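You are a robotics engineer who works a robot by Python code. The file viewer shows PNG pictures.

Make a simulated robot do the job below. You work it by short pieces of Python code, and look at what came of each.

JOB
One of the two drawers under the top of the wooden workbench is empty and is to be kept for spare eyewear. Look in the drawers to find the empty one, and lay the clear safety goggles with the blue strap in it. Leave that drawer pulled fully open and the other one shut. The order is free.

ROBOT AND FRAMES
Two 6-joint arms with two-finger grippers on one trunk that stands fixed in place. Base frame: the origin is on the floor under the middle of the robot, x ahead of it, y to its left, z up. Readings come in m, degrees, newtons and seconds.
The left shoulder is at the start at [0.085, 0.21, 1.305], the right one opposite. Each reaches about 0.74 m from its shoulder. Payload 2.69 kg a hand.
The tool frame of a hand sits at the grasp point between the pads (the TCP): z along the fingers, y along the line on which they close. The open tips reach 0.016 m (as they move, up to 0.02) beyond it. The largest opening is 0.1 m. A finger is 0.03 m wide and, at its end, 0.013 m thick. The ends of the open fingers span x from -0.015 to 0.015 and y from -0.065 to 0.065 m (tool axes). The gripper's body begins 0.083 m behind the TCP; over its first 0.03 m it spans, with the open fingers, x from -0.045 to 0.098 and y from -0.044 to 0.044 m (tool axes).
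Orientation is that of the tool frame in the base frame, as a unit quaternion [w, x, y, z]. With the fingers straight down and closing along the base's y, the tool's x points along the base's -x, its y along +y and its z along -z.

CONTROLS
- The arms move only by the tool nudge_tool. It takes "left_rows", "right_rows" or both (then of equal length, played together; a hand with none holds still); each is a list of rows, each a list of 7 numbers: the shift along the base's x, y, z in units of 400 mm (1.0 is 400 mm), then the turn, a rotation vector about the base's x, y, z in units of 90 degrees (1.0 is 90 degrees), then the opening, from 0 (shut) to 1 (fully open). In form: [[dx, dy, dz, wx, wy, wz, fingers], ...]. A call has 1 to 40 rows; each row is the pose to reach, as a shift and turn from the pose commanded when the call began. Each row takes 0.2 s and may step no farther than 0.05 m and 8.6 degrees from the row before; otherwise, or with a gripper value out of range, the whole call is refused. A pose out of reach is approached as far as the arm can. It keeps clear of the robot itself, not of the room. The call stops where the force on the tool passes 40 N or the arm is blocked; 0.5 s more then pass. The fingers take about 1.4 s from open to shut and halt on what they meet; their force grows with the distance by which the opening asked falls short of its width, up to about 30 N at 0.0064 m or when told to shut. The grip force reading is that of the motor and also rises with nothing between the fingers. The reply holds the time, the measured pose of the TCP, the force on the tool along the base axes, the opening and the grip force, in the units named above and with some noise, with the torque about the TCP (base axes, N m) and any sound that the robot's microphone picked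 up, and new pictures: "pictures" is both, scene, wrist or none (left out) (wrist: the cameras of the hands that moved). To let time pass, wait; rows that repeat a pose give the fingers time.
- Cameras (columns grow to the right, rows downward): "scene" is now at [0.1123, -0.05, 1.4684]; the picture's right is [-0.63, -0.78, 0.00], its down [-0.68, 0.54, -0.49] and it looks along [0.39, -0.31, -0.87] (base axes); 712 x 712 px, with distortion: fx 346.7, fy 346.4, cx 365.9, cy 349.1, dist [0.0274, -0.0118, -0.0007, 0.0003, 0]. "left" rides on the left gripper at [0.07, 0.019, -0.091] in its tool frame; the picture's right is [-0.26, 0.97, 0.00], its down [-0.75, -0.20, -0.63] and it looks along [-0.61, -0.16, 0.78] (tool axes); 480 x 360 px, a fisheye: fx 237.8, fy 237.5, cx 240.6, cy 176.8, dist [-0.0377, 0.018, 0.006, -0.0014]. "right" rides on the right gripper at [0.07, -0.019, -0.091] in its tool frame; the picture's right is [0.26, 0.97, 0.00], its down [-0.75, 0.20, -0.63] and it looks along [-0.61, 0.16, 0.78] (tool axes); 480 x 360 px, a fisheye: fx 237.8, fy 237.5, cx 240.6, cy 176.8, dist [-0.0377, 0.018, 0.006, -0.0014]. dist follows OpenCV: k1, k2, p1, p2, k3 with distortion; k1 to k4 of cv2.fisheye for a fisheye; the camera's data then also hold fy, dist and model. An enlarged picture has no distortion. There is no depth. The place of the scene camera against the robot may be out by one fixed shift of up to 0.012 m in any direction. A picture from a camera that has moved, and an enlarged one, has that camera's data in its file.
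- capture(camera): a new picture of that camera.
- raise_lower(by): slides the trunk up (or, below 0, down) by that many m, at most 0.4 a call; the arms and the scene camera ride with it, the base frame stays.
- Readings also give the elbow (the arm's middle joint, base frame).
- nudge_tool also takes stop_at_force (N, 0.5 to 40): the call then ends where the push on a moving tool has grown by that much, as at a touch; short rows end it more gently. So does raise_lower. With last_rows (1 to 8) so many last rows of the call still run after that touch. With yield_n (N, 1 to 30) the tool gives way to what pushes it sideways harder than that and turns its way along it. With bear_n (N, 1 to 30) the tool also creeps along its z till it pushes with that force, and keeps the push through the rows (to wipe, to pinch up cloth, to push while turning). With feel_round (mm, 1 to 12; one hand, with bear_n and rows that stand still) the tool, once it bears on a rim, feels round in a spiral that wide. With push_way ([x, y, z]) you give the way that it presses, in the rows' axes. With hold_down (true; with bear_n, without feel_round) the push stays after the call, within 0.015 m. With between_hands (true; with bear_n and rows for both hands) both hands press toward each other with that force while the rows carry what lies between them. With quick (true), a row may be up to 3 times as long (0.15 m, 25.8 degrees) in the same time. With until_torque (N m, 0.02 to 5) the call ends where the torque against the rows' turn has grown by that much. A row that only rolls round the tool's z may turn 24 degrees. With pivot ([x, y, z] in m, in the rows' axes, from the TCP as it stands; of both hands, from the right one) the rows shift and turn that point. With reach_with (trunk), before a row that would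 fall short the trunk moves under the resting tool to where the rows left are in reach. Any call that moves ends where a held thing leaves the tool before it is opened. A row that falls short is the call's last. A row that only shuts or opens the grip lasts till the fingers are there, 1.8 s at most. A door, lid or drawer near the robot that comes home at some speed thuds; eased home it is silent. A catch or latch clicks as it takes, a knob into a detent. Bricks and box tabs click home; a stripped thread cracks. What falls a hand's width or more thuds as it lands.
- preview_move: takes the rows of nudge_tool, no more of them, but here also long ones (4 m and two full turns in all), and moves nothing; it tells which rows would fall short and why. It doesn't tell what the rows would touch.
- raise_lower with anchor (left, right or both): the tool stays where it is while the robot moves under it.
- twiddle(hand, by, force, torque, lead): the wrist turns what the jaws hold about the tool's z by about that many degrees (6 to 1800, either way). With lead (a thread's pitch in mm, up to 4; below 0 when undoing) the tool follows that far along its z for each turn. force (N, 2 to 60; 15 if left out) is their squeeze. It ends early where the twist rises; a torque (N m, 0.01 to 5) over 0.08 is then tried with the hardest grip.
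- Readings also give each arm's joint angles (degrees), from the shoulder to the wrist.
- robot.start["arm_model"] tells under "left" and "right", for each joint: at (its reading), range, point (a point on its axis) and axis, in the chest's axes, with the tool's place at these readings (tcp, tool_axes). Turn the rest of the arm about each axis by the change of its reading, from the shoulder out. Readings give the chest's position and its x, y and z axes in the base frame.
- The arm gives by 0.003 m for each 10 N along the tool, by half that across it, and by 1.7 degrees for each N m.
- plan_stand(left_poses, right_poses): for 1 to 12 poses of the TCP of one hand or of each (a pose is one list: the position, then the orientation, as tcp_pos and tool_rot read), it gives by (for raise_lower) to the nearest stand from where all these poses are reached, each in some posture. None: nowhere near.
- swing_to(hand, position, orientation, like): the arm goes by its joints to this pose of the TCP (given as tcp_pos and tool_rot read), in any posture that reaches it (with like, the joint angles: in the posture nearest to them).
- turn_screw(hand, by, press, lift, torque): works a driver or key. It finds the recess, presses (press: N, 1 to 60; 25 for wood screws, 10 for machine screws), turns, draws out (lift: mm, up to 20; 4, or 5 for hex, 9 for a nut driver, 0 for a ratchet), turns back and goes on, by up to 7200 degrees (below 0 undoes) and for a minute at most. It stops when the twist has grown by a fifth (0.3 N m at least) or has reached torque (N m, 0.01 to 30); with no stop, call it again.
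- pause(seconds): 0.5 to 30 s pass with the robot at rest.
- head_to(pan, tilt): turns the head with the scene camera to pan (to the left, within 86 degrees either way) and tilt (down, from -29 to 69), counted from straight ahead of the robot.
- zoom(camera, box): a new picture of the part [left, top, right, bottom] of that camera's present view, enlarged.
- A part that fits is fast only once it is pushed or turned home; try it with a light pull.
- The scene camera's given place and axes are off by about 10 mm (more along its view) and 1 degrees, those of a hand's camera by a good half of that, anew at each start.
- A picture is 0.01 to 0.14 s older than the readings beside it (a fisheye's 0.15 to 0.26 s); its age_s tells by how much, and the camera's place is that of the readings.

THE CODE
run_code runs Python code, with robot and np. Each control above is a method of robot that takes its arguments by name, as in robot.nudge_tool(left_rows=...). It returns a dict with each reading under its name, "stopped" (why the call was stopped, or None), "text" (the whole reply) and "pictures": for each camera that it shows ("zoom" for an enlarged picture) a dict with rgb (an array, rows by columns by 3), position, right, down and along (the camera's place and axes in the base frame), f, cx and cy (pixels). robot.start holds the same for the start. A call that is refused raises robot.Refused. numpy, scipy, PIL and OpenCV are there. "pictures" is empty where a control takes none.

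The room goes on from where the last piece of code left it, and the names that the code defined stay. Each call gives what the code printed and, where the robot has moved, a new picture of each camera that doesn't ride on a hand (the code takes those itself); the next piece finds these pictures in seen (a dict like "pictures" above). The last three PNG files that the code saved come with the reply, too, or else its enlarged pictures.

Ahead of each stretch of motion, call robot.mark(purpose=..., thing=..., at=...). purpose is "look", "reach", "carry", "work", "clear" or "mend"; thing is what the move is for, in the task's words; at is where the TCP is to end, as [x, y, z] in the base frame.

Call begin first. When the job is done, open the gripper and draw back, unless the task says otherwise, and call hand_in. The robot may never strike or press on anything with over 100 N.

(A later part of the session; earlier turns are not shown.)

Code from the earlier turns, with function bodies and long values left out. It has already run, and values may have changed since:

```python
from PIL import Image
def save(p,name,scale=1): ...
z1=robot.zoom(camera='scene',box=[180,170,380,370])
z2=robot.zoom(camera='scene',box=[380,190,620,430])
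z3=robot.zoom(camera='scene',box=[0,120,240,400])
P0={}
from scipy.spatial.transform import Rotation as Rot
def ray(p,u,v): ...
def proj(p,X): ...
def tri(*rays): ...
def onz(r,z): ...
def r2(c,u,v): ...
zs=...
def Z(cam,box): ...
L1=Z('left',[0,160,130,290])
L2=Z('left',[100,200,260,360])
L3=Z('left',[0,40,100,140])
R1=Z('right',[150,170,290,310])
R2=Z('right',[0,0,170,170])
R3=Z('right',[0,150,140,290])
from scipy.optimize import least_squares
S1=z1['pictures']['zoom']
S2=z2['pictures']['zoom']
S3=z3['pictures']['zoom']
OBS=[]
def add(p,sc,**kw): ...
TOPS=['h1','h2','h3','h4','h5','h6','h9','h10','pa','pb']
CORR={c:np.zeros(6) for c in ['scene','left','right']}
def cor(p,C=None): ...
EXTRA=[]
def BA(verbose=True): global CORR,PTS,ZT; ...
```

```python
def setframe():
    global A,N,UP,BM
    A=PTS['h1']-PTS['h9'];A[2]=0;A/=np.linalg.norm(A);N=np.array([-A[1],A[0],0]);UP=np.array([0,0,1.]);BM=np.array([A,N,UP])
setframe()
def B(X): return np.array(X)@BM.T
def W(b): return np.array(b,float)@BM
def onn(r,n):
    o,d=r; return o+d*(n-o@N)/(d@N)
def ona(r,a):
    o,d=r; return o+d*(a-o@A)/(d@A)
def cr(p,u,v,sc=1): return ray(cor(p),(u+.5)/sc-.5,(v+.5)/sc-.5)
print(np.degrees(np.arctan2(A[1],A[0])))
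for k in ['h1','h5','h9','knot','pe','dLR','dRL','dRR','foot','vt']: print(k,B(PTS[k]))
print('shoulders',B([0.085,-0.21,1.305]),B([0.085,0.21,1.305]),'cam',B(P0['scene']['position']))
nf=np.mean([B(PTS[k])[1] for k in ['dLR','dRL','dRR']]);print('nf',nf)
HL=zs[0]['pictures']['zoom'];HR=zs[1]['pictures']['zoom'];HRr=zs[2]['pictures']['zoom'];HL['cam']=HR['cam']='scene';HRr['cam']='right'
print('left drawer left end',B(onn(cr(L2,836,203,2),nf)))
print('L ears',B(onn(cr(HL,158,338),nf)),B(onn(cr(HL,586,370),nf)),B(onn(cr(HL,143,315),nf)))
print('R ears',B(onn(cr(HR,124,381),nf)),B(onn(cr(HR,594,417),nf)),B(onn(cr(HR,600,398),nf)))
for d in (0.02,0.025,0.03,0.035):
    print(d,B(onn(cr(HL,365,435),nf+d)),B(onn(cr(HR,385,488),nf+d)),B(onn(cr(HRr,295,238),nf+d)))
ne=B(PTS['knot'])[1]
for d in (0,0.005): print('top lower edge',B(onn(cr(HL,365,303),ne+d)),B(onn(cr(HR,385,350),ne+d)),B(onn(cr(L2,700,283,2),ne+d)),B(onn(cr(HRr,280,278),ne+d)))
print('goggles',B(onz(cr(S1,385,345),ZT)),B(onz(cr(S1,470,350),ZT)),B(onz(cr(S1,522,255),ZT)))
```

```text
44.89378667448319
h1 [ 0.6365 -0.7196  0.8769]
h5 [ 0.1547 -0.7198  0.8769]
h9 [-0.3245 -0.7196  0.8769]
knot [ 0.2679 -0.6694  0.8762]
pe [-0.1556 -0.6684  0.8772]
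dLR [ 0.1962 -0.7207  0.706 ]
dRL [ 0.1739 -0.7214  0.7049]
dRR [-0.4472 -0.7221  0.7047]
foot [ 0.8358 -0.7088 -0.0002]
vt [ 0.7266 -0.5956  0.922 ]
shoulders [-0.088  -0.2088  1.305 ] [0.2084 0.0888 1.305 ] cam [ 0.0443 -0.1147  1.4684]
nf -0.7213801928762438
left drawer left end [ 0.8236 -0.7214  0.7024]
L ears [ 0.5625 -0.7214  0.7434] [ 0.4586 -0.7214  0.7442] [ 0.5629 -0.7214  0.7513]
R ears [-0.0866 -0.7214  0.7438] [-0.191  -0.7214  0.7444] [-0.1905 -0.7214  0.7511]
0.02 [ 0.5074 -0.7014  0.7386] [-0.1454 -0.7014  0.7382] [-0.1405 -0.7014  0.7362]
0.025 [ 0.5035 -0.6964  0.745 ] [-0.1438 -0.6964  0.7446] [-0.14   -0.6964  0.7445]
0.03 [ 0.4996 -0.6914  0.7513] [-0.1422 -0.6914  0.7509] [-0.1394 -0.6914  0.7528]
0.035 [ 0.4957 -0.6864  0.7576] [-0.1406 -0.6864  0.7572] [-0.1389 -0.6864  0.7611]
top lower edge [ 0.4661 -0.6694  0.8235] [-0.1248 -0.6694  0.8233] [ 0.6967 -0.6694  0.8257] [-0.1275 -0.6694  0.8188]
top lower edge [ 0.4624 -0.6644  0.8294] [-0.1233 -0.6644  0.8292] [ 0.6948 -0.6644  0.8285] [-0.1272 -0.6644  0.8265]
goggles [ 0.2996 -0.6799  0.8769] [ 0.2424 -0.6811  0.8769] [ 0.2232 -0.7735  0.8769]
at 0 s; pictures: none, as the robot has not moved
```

```python
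AM=robot.start['arm_model']
def fk(h,q,cz=1.2983):
    m=AM[h];R=np.eye(3);t=np.zeros(3);pts=[]
    for i in range(7):
        p=np.array(m['point'][i]);ax=np.array(m['axis'][i]);pts.append(R@p+t)
        if i==2: continue
        Ri=Rot.from_rotvec(ax/np.linalg.norm(ax)*np.radians(q[i]-m['at'][i])).as_matrix()
        t=R@(p-Ri@p)+t;R=R@Ri
    off=np.array([0,0,cz])
    return R@np.array(m['tcp'])+t+off,R@np.array(m['tool_axes']).T,np.array(pts)+off
IDX=[0,1,3,4,5,6]
def ik(h,pos,Rm,q0,cz):
    rg=np.array(AM[h]['range'])[IDX]
    def f(x):
        q=np.zeros(7);q[IDX]=x;p,R,_=fk(h,q,cz)
        return np.r_[p-pos,0.2*Rot.from_matrix(R@Rm.T).as_rotvec()]
    s=least_squares(f,np.clip(np.array(q0,float)[IDX],rg[:,0]+.1,rg[:,1]-.1),bounds=(rg[:,0],rg[:,1]),max_nfev=40,x_scale=50)
    q=np.zeros(7);q[IDX]=s.x;return q,np.linalg.norm(s.fun)
def iks(h,pos,Rm,cz,n=10):
    rg=np.array(AM[h]['range']);out=[];rs=np.random.RandomState(0)
    for i in range(n):
        q,e=ik(h,pos,Rm,rs.uniform(rg[:,0],rg[:,1]),cz)
        if e<1e-3 and not any(np.abs(q-o).max()<3 for o in out): out.append(q)
    return out
def Rpull(th,yaw=0,sg=1):
    th=np.radians(th);n=Rot.from_rotvec(UP*np.radians(yaw)).apply(N)
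    z=-n*np.cos(th)+UP*np.sin(th);y=sg*(n*np.sin(th)+UP*np.cos(th));return np.array([np.cross(y,z),y,z]).T
def quat(Rm): q=Rot.from_matrix(Rm).as_quat();return [float(q[3]),*map(float,q[:3])]
def mat(q): return Rot.from_quat([q[1],q[2],q[3],q[0]]).as_matrix()
import time;t=time.time()
for th in (0,15,30):
  for sg in (1,-1):
    for T in (0.0,0.2,0.3,0.4):
        poses=[[*map(float,W([-0.139,-0.70+d,0.755])),*quat(Rpull(th,0,sg))] for d in np.linspace(0,T,5)]
        r=robot.plan_stand(right_poses=poses)
        print(th,sg,T,r['text'][:200].replace('\n',' | '))
print(time.time()-t)
```

```text
0 1 0.0 by: -0.3
0 1 0.2 by: -0.3
0 1 0.3 by: -0.3
0 1 0.4 by: None
0 -1 0.0 by: -0.3
0 -1 0.2 by: -0.3
0 -1 0.3 by: -0.3
0 -1 0.4 by: None
15 1 0.0 by: -0.3
15 1 0.2 by: -0.3
15 1 0.3 by: -0.4
15 1 0.4 by: -0.2
15 -1 0.0 by: -0.3
15 -1 0.2 by: -0.3
15 -1 0.3 by: -0.3
15 -1 0.4 by: -0.2
30 1 0.0 by: -0.4
30 1 0.2 by: -0.4
30 1 0.3 by: -0.3
30 1 0.4 by: -0.3
30 -1 0.0 by: -0.4
30 -1 0.2 by: -0.4
30 -1 0.3 by: -0.4
30 -1 0.4 by: -0.3
0.9618849754333496
at 0 s; pictures: scene
```

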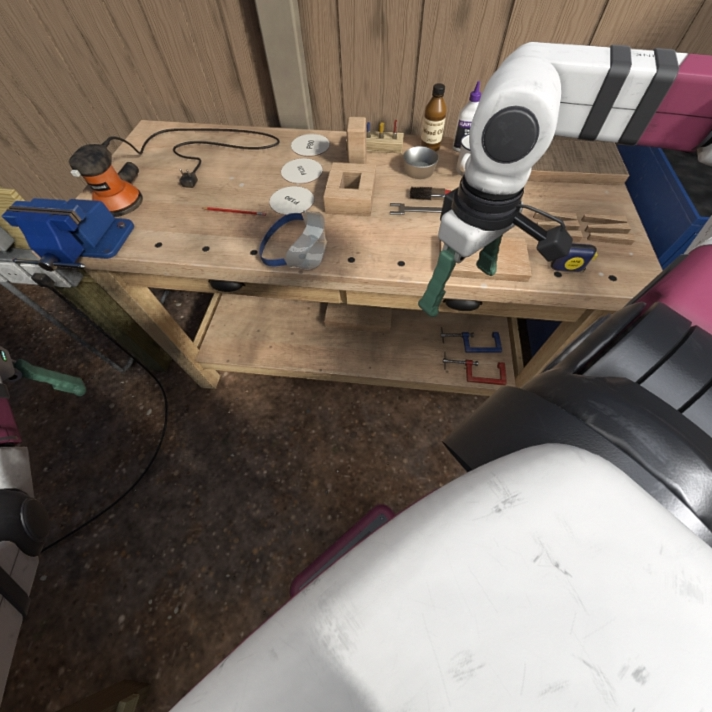

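```python
from scipy.spatial.transform import Slerp
q0=np.array(robot.start['right_joint angles'])
for cz in (0.95,1.0,1.05):
  for th in (15,25):
    for sg in (-1,):
        sols=iks('right',W([-0.139,-0.70,0.755]),Rpull(th,0,sg),cz,n=14)
        for q in sols:
            print('cz',cz,'th',th,'sg',sg)
            for d in (0,0.1,0.2,0.25,0.3,0.35,0.4):
                for dd in np.linspace(max(d-0.1,0),d,3)[1:] if d<=0.2 else [d-0.025,d]:
                    q,e=ik('right',W([-0.139,-0.70+dd,0.755]),Rpull(th,0,sg),q,cz)
                pts=fk('right',q,cz)[2]
                print('   ',d,np.round(q),round(e,3),'elbow',np.round(pts[3],2),'elbowB',np.round(B(pts[3]),2),'wrist',np.round(pts[5],2))
```

```text
t [ 0.05 -0.25  0.67]
    0.35 [ -63.    4.    0.  117. -140.  -63.   65.] 0.0 elbow [-0.18 -0.19  0.8 ] elbowB [-0.27 -0.01  0.8 ] wrist [ 0.02 -0.21  0.67]
    0.4 [ -66.   -3.    0.  112. -150.  -71.   73.] 0.019 elbow [-0.18 -0.16  0.8 ] elbowB [-0.24  0.02  0.8 ] wrist [-0.   -0.19  0.65]
cz 1.0 th 15 sg -1
    0 [ -14.   46.    0.   99.  110.   52. -158.] 0.0 elbow [ 0.03 -0.42  0.8 ] elbowB [-0.27 -0.32  0.8 ] wrist [ 0.26 -0.45  0.7 ]
    0.1 [ -29.   38.    0.  119.  104.   57. -164.] 0.0 elbow [-0.05 -0.38  0.8 ] elbowB [-0.3  -0.24  0.8 ] wrist [ 0.19 -0.38  0.7 ]
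    0.2 [ -43.   18.    0.  131.   86.   48. -164.] 0.0 elbow [-0.12 -0.28  0.79] elbowB [-0.28 -0.12  0.79] wrist [ 0.11 -0.31  0.7 ]
    0.25 [ -50.    2.    0.  134.   67.   38. -153.] 0.0 elbow [-0.14 -0.2   0.79] elbowB [-0.24 -0.04  0.79] wrist [ 0.08 -0.28  0.7 ]
    0.3 [ -56.  -17.    0.  130.   30.   33. -124.] 0.0 elbow [-0.13 -0.1   0.81] elbowB [-0.16  0.02  0.81] wrist [ 0.04 -0.24  0.7 ]
    0.35 [ -62.  -23.    0.  122.   10.   43. -103.] 0.012 elbow [-0.13 -0.07  0.83] elbowB [-0.14  0.04  0.83] wrist [ 0.   -0.22  0.69]
    0.4 [-66. -23.   0. 113.   4.  58. -96.] 0.032 elbow [-0.14 -0.07  0.85] elbowB [-0.14  0.05  0.85] wrist [-0.03 -0.21  0.67]
cz 1.0 th 15 sg -1
    0 [-12.  43.   0.  70. -97. -48.  57.] 0.0 elbow [ 0.04 -0.41  0.79] elbowB [-0.26 -0.32  0.79] wrist [ 0.26 -0.45  0.7 ]
    0.1 [-27.  36.   0.  91. -97. -54.  48.] 0.0 elbow [-0.04 -0.37  0.78] elbowB [-0.29 -0.24  0.78] wrist [ 0.19 -0.38  0.7 ]
    0.2 [ -40.   24.    0.  104. -108.  -55.   47.] 0.0 elbow [-0.11 -0.31  0.79] elbowB [-0.3  -0.15  0.79] wrist [ 0.11 -0.31  0.7 ]
    0.25 [ -47.   17.    0.  108. -117.  -55.   51.] 0.0 elbow [-0.14 -0.27  0.8 ] elbowB [-0.29 -0.1   0.8 ] wrist [ 0.08 -0.28  0.7 ]
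    0.3 [ -55.    9.    0.  111. -128.  -55.   58.] 0.0 elbow [-0.16 -0.23  0.82] elbowB [-0.28 -0.05  0.82] wrist [ 0.04 -0.24  0.7 ]
    0.35 [ -63.    1.    0.  112. -140.  -57.   68.] 0.0 elbow [-0.18 -0.18  0.84] elbowB [-0.25  0.    0.84] wrist [ 0.01 -0.21  0.7 ]
    0.4 [ -66.   -5.    0.  107. -151.  -65.   76.] 0.019 elbow [-0.18 -0.15  0.85] elbowB [-0.23  0.02  0.85] wrist [-0.01 -0.18  0.68]
cz 1.0 th 25 sg -1
    0 [ -10.   38.    0.   88.   87.   54. -143.] 0.0 elbow [ 0.05 -0.39  0.77] elbowB [-0.24 -0.31  0.77] wrist [ 0.26 -0.46  0.67]
    0.1 [ -25.   30.    0.  109.   82.   56. -151.] 0.0 elbow [-0.03 -0.35  0.77] elbowB [-0.27 -0.23  0.77] wrist [ 0.19 -0.39  0.67]
    0.2 [ -38.   12.    0.  121.   63.   51. -146.] 0.0 elbow [-0.1  -0.26  0.77] elbowB [-0.25 -0.11  0.77] wrist [ 0.12 -0.32  0.67]
    0.25 [ -44.   -0.    0.  122.   46.   47. -136.] 0.0 elbow [-0.12 -0.19  0.77] elbowB [-0.22 -0.05  0.77] wrist [ 0.09 -0.29  0.67]
    0.3 [ -51.  -12.    0.  120.   26.   49. -120.] 0.0 elbow [-0.12 -0.13  0.79] elbowB [-0.18 -0.01  0.79] wrist [ 0.05 -0.25  0.67]
    0.35 [ -58.  -22.    0.  116.   11.   55. -107.] 0.0 elbow [-0.12 -0.08  0.82] elbowB [-0.14  0.03  0.82] wrist [ 0.02 -0.21  0.67]
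    0.4 [ -63.  -23.    0.  108.    5.   67. -100.] 0.017 elbow [-0.13 -0.07  0.83] elbowB [-0.14  0.04  0.83] wrist [-0.02 -0.2   0.66]
cz 1.0 th 25 sg -1
    0 [  -7.   41.    0.   58. -110.  -58.   70.] 0.0 elbow [ 0.06 -0.4   0.78] elbowB [-0.24 -0.33  0.78] wrist [ 0.26 -0.46  0.67]
    0.1 [ -23.   35.    0.   80. -109.  -62.   59.] 0.0 elbow [-0.02 -0.37  0.78] elbowB [-0.28 -0.25  0.78] wrist [ 0.19 -0.39  0.67]
    0.2 [ -36.   25.    0.   95. -117.  -65.   56.] 0.0 elbow [-0.09 -0.32  0.78] elbowB [-0.29 -0.16  0.78] wrist [ 0.12 -0.32  0.67]
    0.25 [ -43.   18.    0.   99. -125.  -66.   58.] 0.0 elbow [-0.12 -0.28  0.79] elbowB [-0.28 -0.12  0.79] wrist [ 0.09 -0.29  0.67]
    0.3 [ -50.   11.    0.  103. -133.  -67.   63.] 0.0 elbow [-0.15 -0.24  0.8 ] elbowB [-0.27 -0.07  0.8 ] wrist [ 0.05 -0.25  0.67]
    0.35 [ -57.    4.    0.  104. -143.  -69.   69.] 0.0 elbow [-0.17 -0.2   0.82] elbowB [-0.26 -0.02  0.82] wrist [ 0.02 -0.21  0.67]
    0.4 [ -65.   -4.    0.  103. -152.  -73.   77.] 0.0 elbow [-0.18 -0.15  0.85] elbowB [-0.23  0.02  0.85] wrist [-0.02 -0.18  0.67]
cz 1.05 th 15 sg -1
    0 [ -10.   37.    0.   86.   94.   48. -147.] 0.0 elbow [ 0.05 -0.39  0.82] elbowB [-0.24 -0.31  0.82] wrist [ 0.26 -0.45  0.7 ]
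    0.1 [ -26.   29.    0.  107.   90.   51. -154.] 0.0 elbow [-0.03 -0.35  0.81] elbowB [-0.27 -0.22  0.81] wrist [ 0.19 -0.38  0.7 ]
    0.2 [ -39.   11.    0.  118.   71.   46. -150.] 0.0 elbow [-0.1  -0.25  0.82] elbowB [-0.25 -0.11  0.82] wrist [ 0.11 -0.31  0.7 ]
    0.25 [ -45.   -1.    0.  119.   53.   42. -139.] 0.0 elbow [-0.12 -0.19  0.83] elbowB [-0.22 -0.05  0.83] wrist [ 0.08 -0.28  0.7 ]
    0.3 [ -51.  -13.    0.  116.   31.   43. -122.] 0.0 elbow [-0.12 -0.13  0.84] elbowB [-0.17 -0.    0.84] wrist [ 0.04 -0.24  0.7 ]
    0.35 [ -57.  -22.    0.  111.   14.   50. -108.] 0.0 elbow [-0.12 -0.08  0.87] elbowB [-0.14  0.03  0.87] wrist [ 0.01 -0.21  0.7 ]
    0.4 [ -62.  -23.    0.  103.    7.   62. -100.] 0.016 elbow [-0.13 -0.07  0.88] elbowB [-0.14  0.04  0.88] wrist [-0.03 -0.19  0.69]
cz 1.05 th 15 sg -1
    0 [  -7.   39.    0.   56. -109.  -50.   70.] 0.0 elbow [ 0.06 -0.39  0.82] elbowB [-0.23 -0.32  0.82] wrist [ 0.26 -0.45  0.7 ]
    0.1 [ -23.   31.    0.   78. -107.  -55.   59.] 0.0 elbow [-0.02 -0.36  0.82] elbowB [-0.27 -0.24  0.82] wrist [ 0.19 -0.38  0.7 ]
    0.2 [ -36.   21.    0.   91. -117.  -58.   57.] 0.0 elbow [-0.09 -0.3   0.82] elbowB [-0.28 -0.15  0.82] wrist [ 0.11 -0.31  0.7 ]
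    0.25 [ -43.   15.    0.   95. -124.  -59.   60.] 0.0 elbow [-0.12 -0.27  0.83] elbowB [-0.27 -0.11  0.83] wrist [ 0.08 -0.28  0.7 ]
    0.3 [ -50.    8.    0.   98. -133.  -61.   65.] 0.0 elbow [-0.14 -0.23  0.85] elbowB [-0.26 -0.06  0.85] wrist [ 0.04 -0.24  0.7 ]
    0.35 [ -57.    2.    0.   99. -142.  -63.   71.] 0.0 elbow [-0.16 -0.19  0.87] elbowB [-0.25 -0.02  0.87] wrist [ 0.01 -0.21  0.7 ]
    0.4 [ -64.   -5.    0.   98. -152.  -68.   78.] 0.0 elbow [-0.17 -0.15  0.89] elbowB [-0.23  0.02  0.89] wrist [-0.03 -0.17  0.7 ]
cz 1.05 th 25 sg -1
    0 [  -3.   31.    0.   70.   71.   56. -129.] 0.0 elbow [ 0.08 -0.36  0.8 ] elbowB [-0.2  -0.31  0.8 ] wrist [ 0.26 -0.46  0.67]
    0.1 [ -20.   23.    0.   94.   69.   57. -138.] 0.0 elbow [-0.01 -0.32  0.8 ] elbowB [-0.24 -0.22  0.8 ] wrist [ 0.19 -0.39  0.67]
    0.2 [ -33.    9.    0.  105.   52.   56. -135.] 0.0 elbow [-0.07 -0.25  0.8 ] elbowB [-0.23 -0.12  0.8 ] wrist [ 0.12 -0.32  0.67]
    0.25 [ -39.   -0.    0.  106.   40.   56. -128.] 0.0 elbow [-0.1  -0.2   0.81] elbowB [-0.21 -0.07  0.81] wrist [ 0.09 -0.29  0.67]
    0.3 [ -45.   -9.    0.  105.   28.   59. -119.] 0.0 elbow [-0.11 -0.15  0.83] elbowB [-0.18 -0.03  0.83] wrist [ 0.05 -0.25  0.67]
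    0.35 [ -51.  -17.    0.  102.   17.   64. -110.] 0.0 elbow [-0.11 -0.11  0.85] elbowB [-0.16  0.    0.85] wrist [ 0.02 -0.21  0.67]
    0.4 [ -57.  -23.    0.   98.    9.   72. -104.] 0.0 elbow [-0.12 -0.07  0.87] elbowB [-0.13  0.03  0.87] wrist [-0.02 -0.18  0.67]
cz 1.05 th 25 sg -1
    0 [   0.   37.    0.   39. -121.  -64.   82.] 0.0 elbow [ 0.1  -0.38  0.82] elbowB [-0.2  -0.34  0.82] wrist [ 0.26 -0.46  0.67]
    0.1 [ -18.   31.    0.   66. -117.  -66.   69.] 0.0 elbow [ 0.   -0.36  0.81] elbowB [-0.25 -0.26  0.81] wrist [ 0.19 -0.39  0.67]
    0.2 [ -32.   21.    0.   81. -124.  -69.   65.] 0.0 elbow [-0.07 -0.31  0.81] elbowB [-0.26 -0.17  0.81] wrist [ 0.12 -0.32  0.67]
    0.25 [ -38.   16.    0.   85. -130.  -71.   66.] 0.0 elbow [-0.1  -0.28  0.82] elbowB [-0.26 -0.13  0.82] wrist [ 0.09 -0.29  0.67]
    0.3 [ -44.   10.    0.   88. -137.  -73.   69.] 0.0 elbow [-0.12 -0.24  0.83] elbowB [-0.26 -0.08  0.83] wrist [ 0.05 -0.25  0.67]
    0.35 [ -50.    4.    0.   89. -144.  -77.   73.] 0.0 elbow [-0.14 -0.21  0.85] elbowB [-0.25 -0.04  0.85] wrist [ 0.02 -0.21  0.67]
    0.4 [ -56.   -2.    0.   88. -151.  -81.   78.] 0.0 elbow [-0.16 -0.17  0.86] elbowB [-0.23 -0.01  0.86] wrist [-0.02 -0.18  0.67]
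at 0 s; pictures: none, as the robot has not moved
```

```python
from PIL import ImageDraw
def overlay(p,lines,name,sc=2):
    im=Image.fromarray(p['rgb']);im=im.resize((int(im.width*sc),int(im.height*sc)),Image.LANCZOS);d=ImageDraw.Draw(im);q=cor(p)
    for pts,col in lines:
        pts=np.atleast_2d(np.array(pts,float))
        if len(pts)==1:
            u,v=(proj(q,pts)[0]+.5)*sc-.5;d.ellipse([u-3,v-3,u+3,v+3],outline=col);continue
        dense=np.concatenate([np.linspace(pts[i],pts[i+1],8) for i in range(len(pts)-1)])
        uv=(proj(q,dense)+.5)*sc-.5;d.line([tuple(x) for x in uv],fill=col,width=1)
    im.save(name)
la=np.array([[0.085,0.21,1.305],[0.327,0.205,1.145],[0.562,0.212,1.217],[0.562,0.212,0.995]])
lines=[(la,'yellow'),(la-[0,0,0.3],'red')]
Ra=Z('right',[330,40,480,300]);La=Z('left',[330,0,480,150])
overlay(P0['right'],lines,'a.png');save(Ra,'b.png',2);save(La,'c.png',2)
print(onz(cr(P0['right'],805,205,2),0),onz(cr(P0['left'],912,180,2),0))
for z in (0.6,0.8): print(onz(cr(P0['right'],920,280,2),z),onz(cr(P0['right'],862,555,2),z))
```

```text
[0.2964 0.7302 0.    ] [1.0314 1.5124 0.    ]
[0.2513 0.6127 0.6   ] [1.4077 1.8768 0.6   ]
[0.2389 0.2965 0.8   ] [1.0218 1.1522 0.8   ]
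at 0 s; pictures: a.png, b.png, c.png
```

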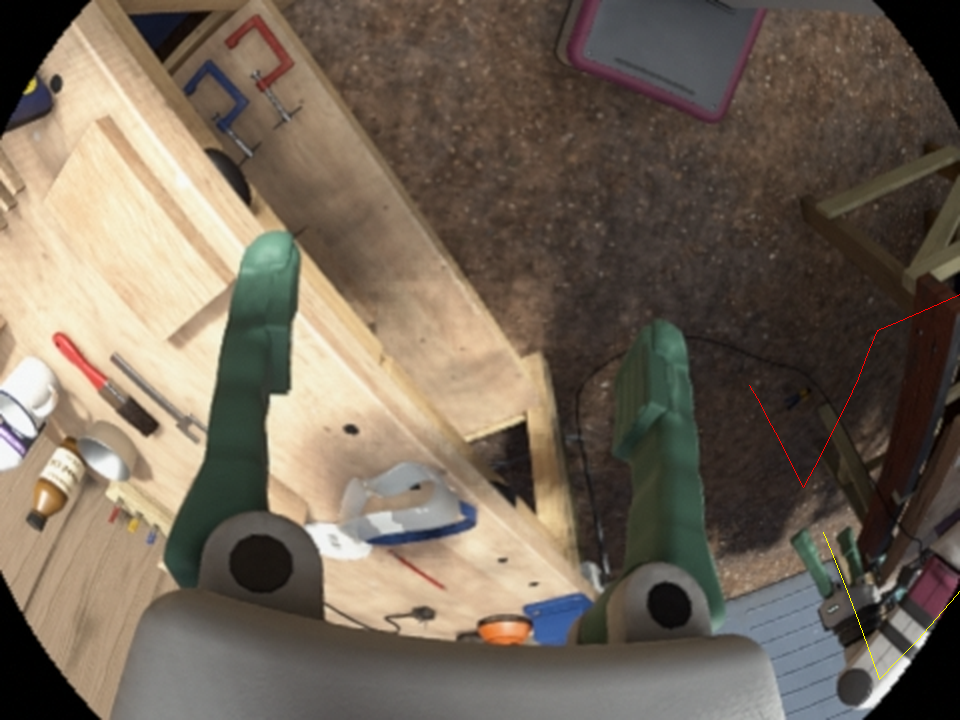

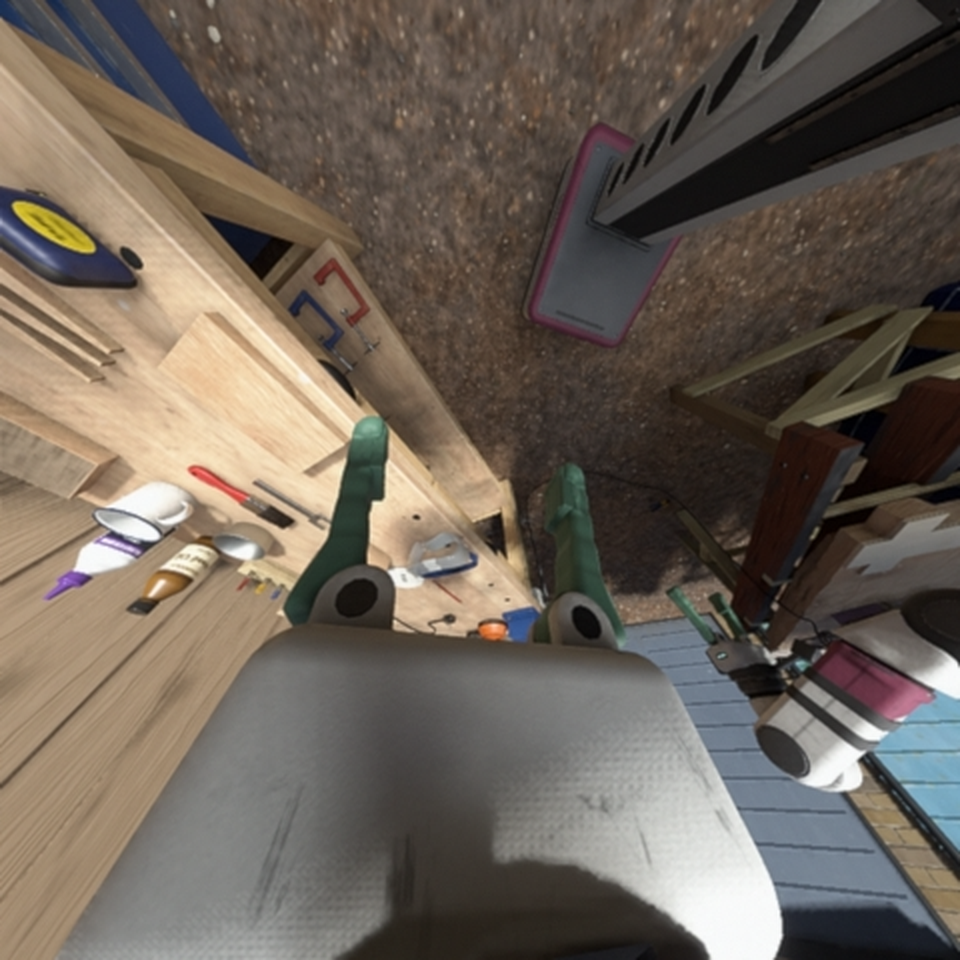

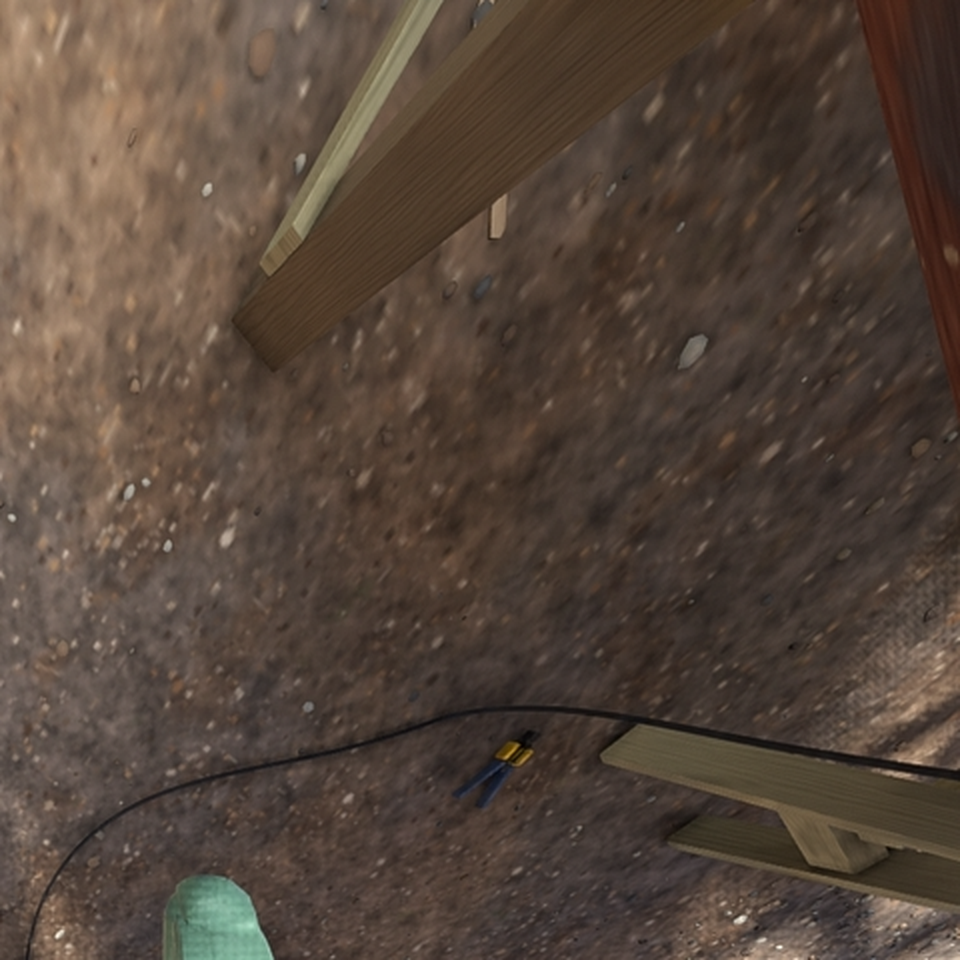

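```python
robot.mark(purpose='reach',thing='pull of the right drawer',at=[float(x) for x in W([-0.139,-0.70,0.755])])
r=robot.raise_lower(by=-0.27);print(r['text']);LAST=r
def cap(c):
    p=robot.capture(camera=c)['pictures'][c];p['cam']=c;return p
P1={c:cap(c) for c in ['scene','left','right']}
def zat(cam,X,half,p=None):
    p=p or cap(cam);u,v=proj(cor(p),X)[0];H,Wd=p['rgb'].shape[:2]
    u=min(max(u,half),Wd-half);v=min(max(v,half),H-half)
    return Z(cam,[u-half,v-half,u+half,v+half])
H1=zat('scene',W([-0.139,-0.71,0.755]),45,P1['scene']);H2=zat('scene',W([0.51,-0.71,0.755]),40,P1['scene']);H3=zat('right',W([-0.139,-0.71,0.755]),40,P1['right'])
save(H1,'a.png');save(H2,'b.png');save(H3,'c.png',2)
```

```text
time: 3.7
left_tcp_pos: [0.5621, 0.2115, 0.7423]
left_tool_rot: [-0.001, 0.0, 1.0, 0.0]
left_force: [-0.4, -0.2, -0.1]
left_wrist_torque: [-0.01, 0.01, -0.01]
left_gripper_width: 0.0999
left_grasp_force: 0.1
left_joint angles: [52.8, 6.5, 0.0, 63.5, 11.6, -113.8, 13.3]
left_elbow: [0.3279, 0.2013, 0.8771]
right_tcp_pos: [0.2838, -0.3488, 0.8527]
right_tool_rot: [0.0, -0.001, 1.0, -0.001]
right_force: [0.5, -0.1, -0.7]
right_wrist_torque: [-0.02, 0.0, -0.01]
right_gripper_width: 0.1004
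right_grasp_force: 0.0
right_joint angles: [1.6, 97.3, 0.0, 121.4, -83.0, 87.5, -148.4]
right_elbow: [0.0975, -0.4996, 1.0669]
trunk travel left (down, up): [-0.586, 0.354]
chest position: [-0.0009, 0.0001, 1.0287]
chest axes: [[1.0, 0.0, -0.0002], [0.0, 1.0, 0.0], [0.0002, 0.0, 1.0]]
head pan, tilt: [-38.7, 60.4]
at 4 s; pictures: scene, a.png, b.png, c.png
```

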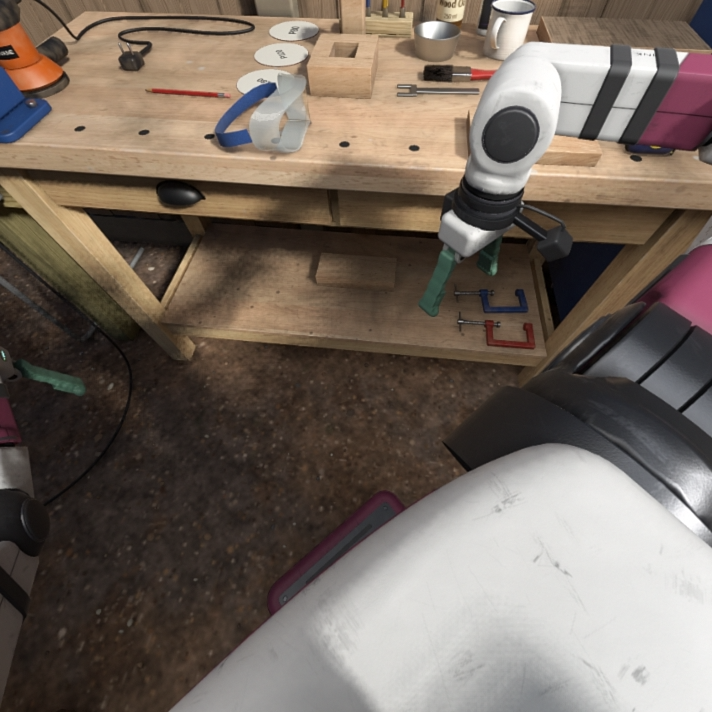

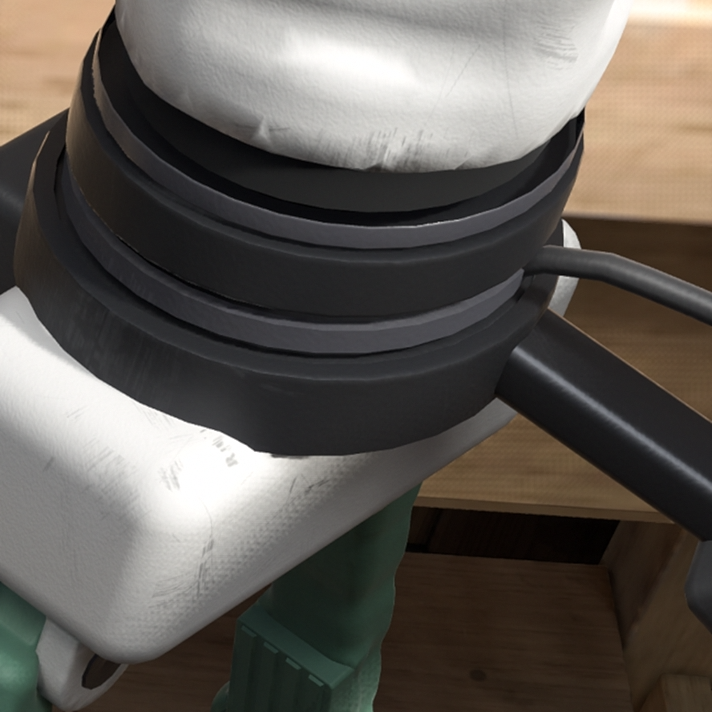

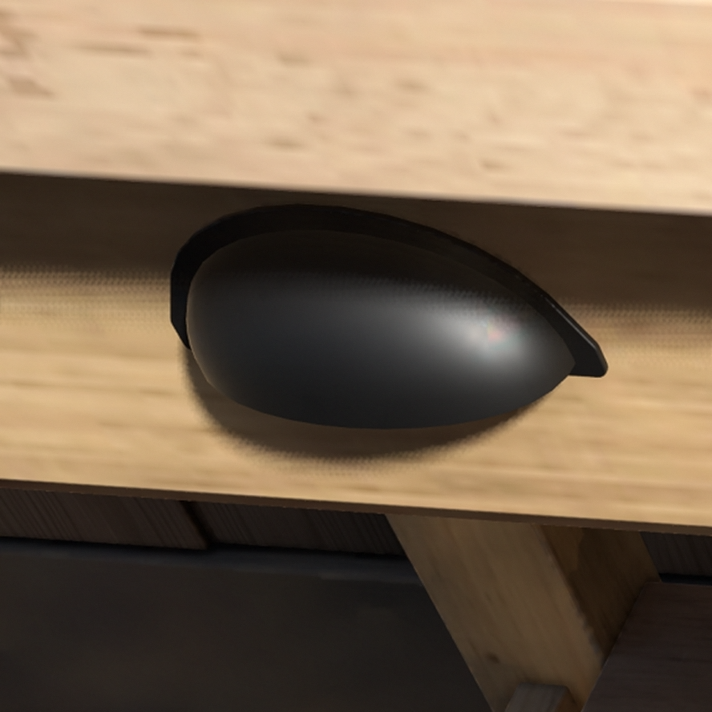

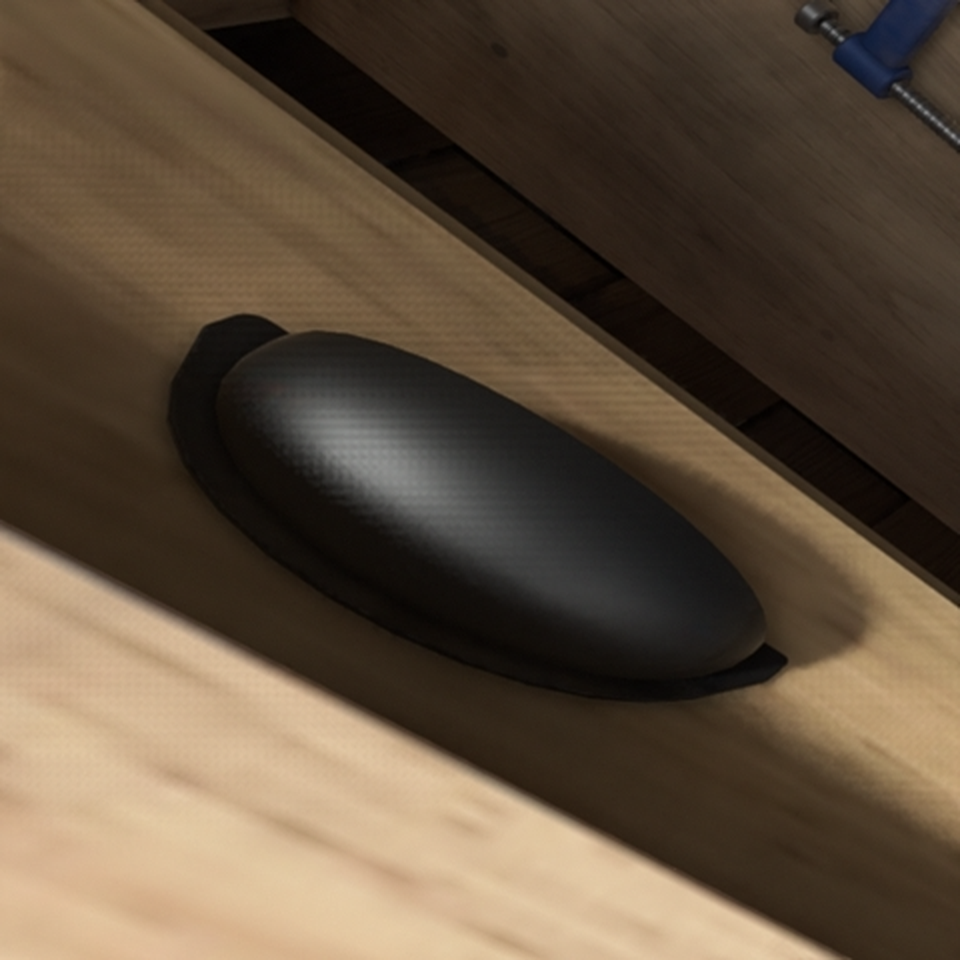

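```python
S4=Z('scene',[190,50,370,230]);S5=Z('scene',[20,50,200,230]);
R4=Z('right',[90,170,280,330])
save(S4,'a.png');save(S5,'b.png');save(R4,'c.png',2)
for nm,p,sc in (('S4',S4,1),('S5',S5,1),('R4',R4,2)):
    print(nm,{k:tuple(np.round((proj(cor(p),X)[0]+.5)*sc-.5).astype(int).tolist()) for k,X in PTS.items() if (0<proj(cor(p),X)[0]).all() and (proj(cor(p),X)[0]<p['rgb'].shape[0]).all()})
```

```text
S4 {'dLR': (553, 683), 'dRL': (594, 687), 'h3': (77, 342), 'h4': (340, 356), 'h5': (608, 370), 'knot': (327, 424), 'pa': (48, 78), 'pb': (1, 53), 'prub': (159, 184)}
S5 {'h1': (238, 315), 'h2': (489, 328), 'pb': (669, 51), 'ptip': (496, 163)}
R4 {'dLR': (558, 427), 'dRL': (530, 405), 'foot': (917, 198), 'h3': (746, 934), 'h4': (597, 893), 'h5': (381, 832), 'h6': (44, 738), 'knot': (688, 874)}
at 4 s; pictures: a.png, b.png, c.png
```

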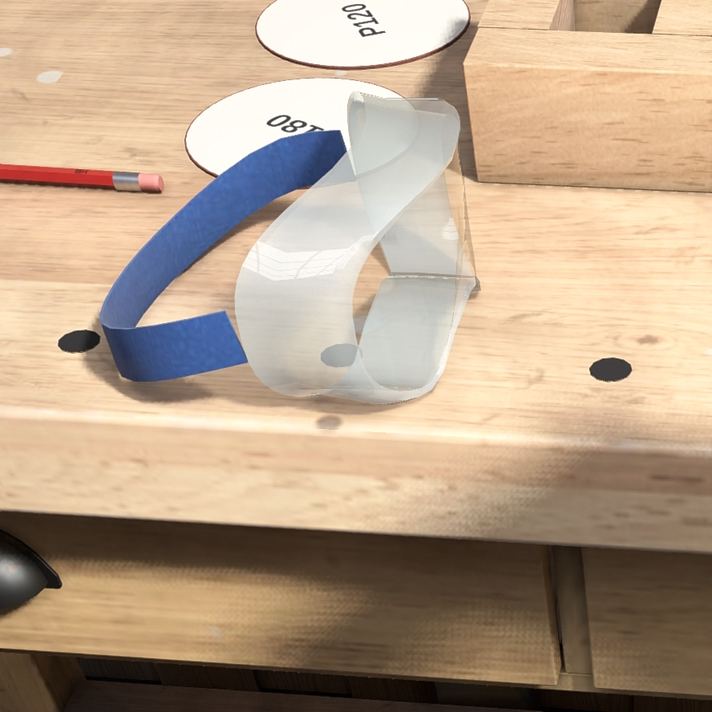

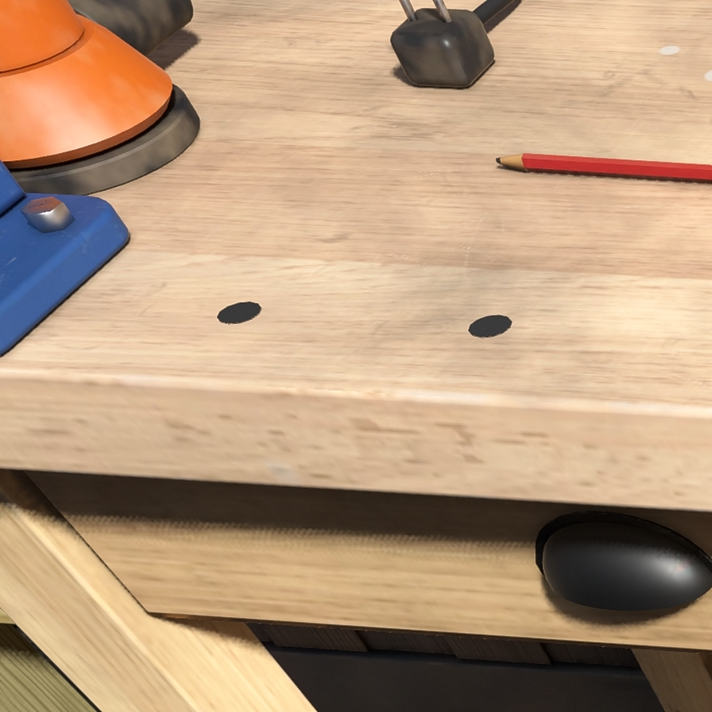

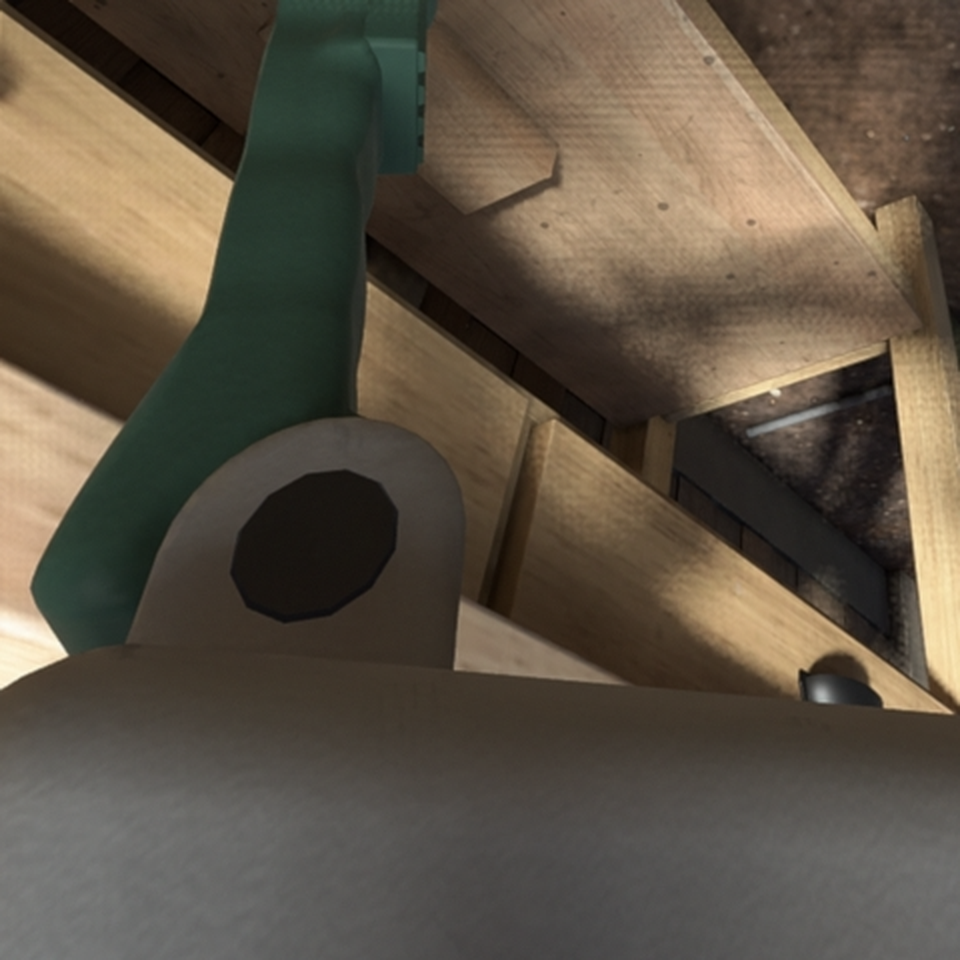

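```python
save(P1['left'],'a.png',2)
L4=zat('left',W([0.3,-0.72,0.82]),50,P1['left']);save(L4,'b.png',2)
R5=zat('right',W([0.27,-0.75,0.9]),45,P1['right']);save(R5,'c.png',2)
for nm,p,sc in (('L4',L4,2),('R5',R5,2)):
    print(nm,{k:tuple(np.round((proj(cor(p),X)[0]+.5)*sc-.5).astype(int).tolist()) for k,X in PTS.items() if (0<proj(cor(p),X)[0]).all() and (proj(cor(p),X)[0]<p['rgb'].shape[0]).all()})
```

```text
L4 {'dLR': (136, 86), 'dRL': (74, 75), 'h1': (898, 609), 'h2': (620, 635), 'h3': (244, 671), 'pa': (621, 572), 'pb': (684, 564), 'prub': (364, 626), 'ptip': (745, 595)}
R5 {'h3': (875, 797), 'h4': (630, 728), 'h5': (274, 629), 'knot': (779, 698), 'pa': (460, 895), 'pb': (471, 909), 'prub': (524, 852), 'ptip': (803, 908)}
at 4 s; pictures: a.png, b.png, c.png
```

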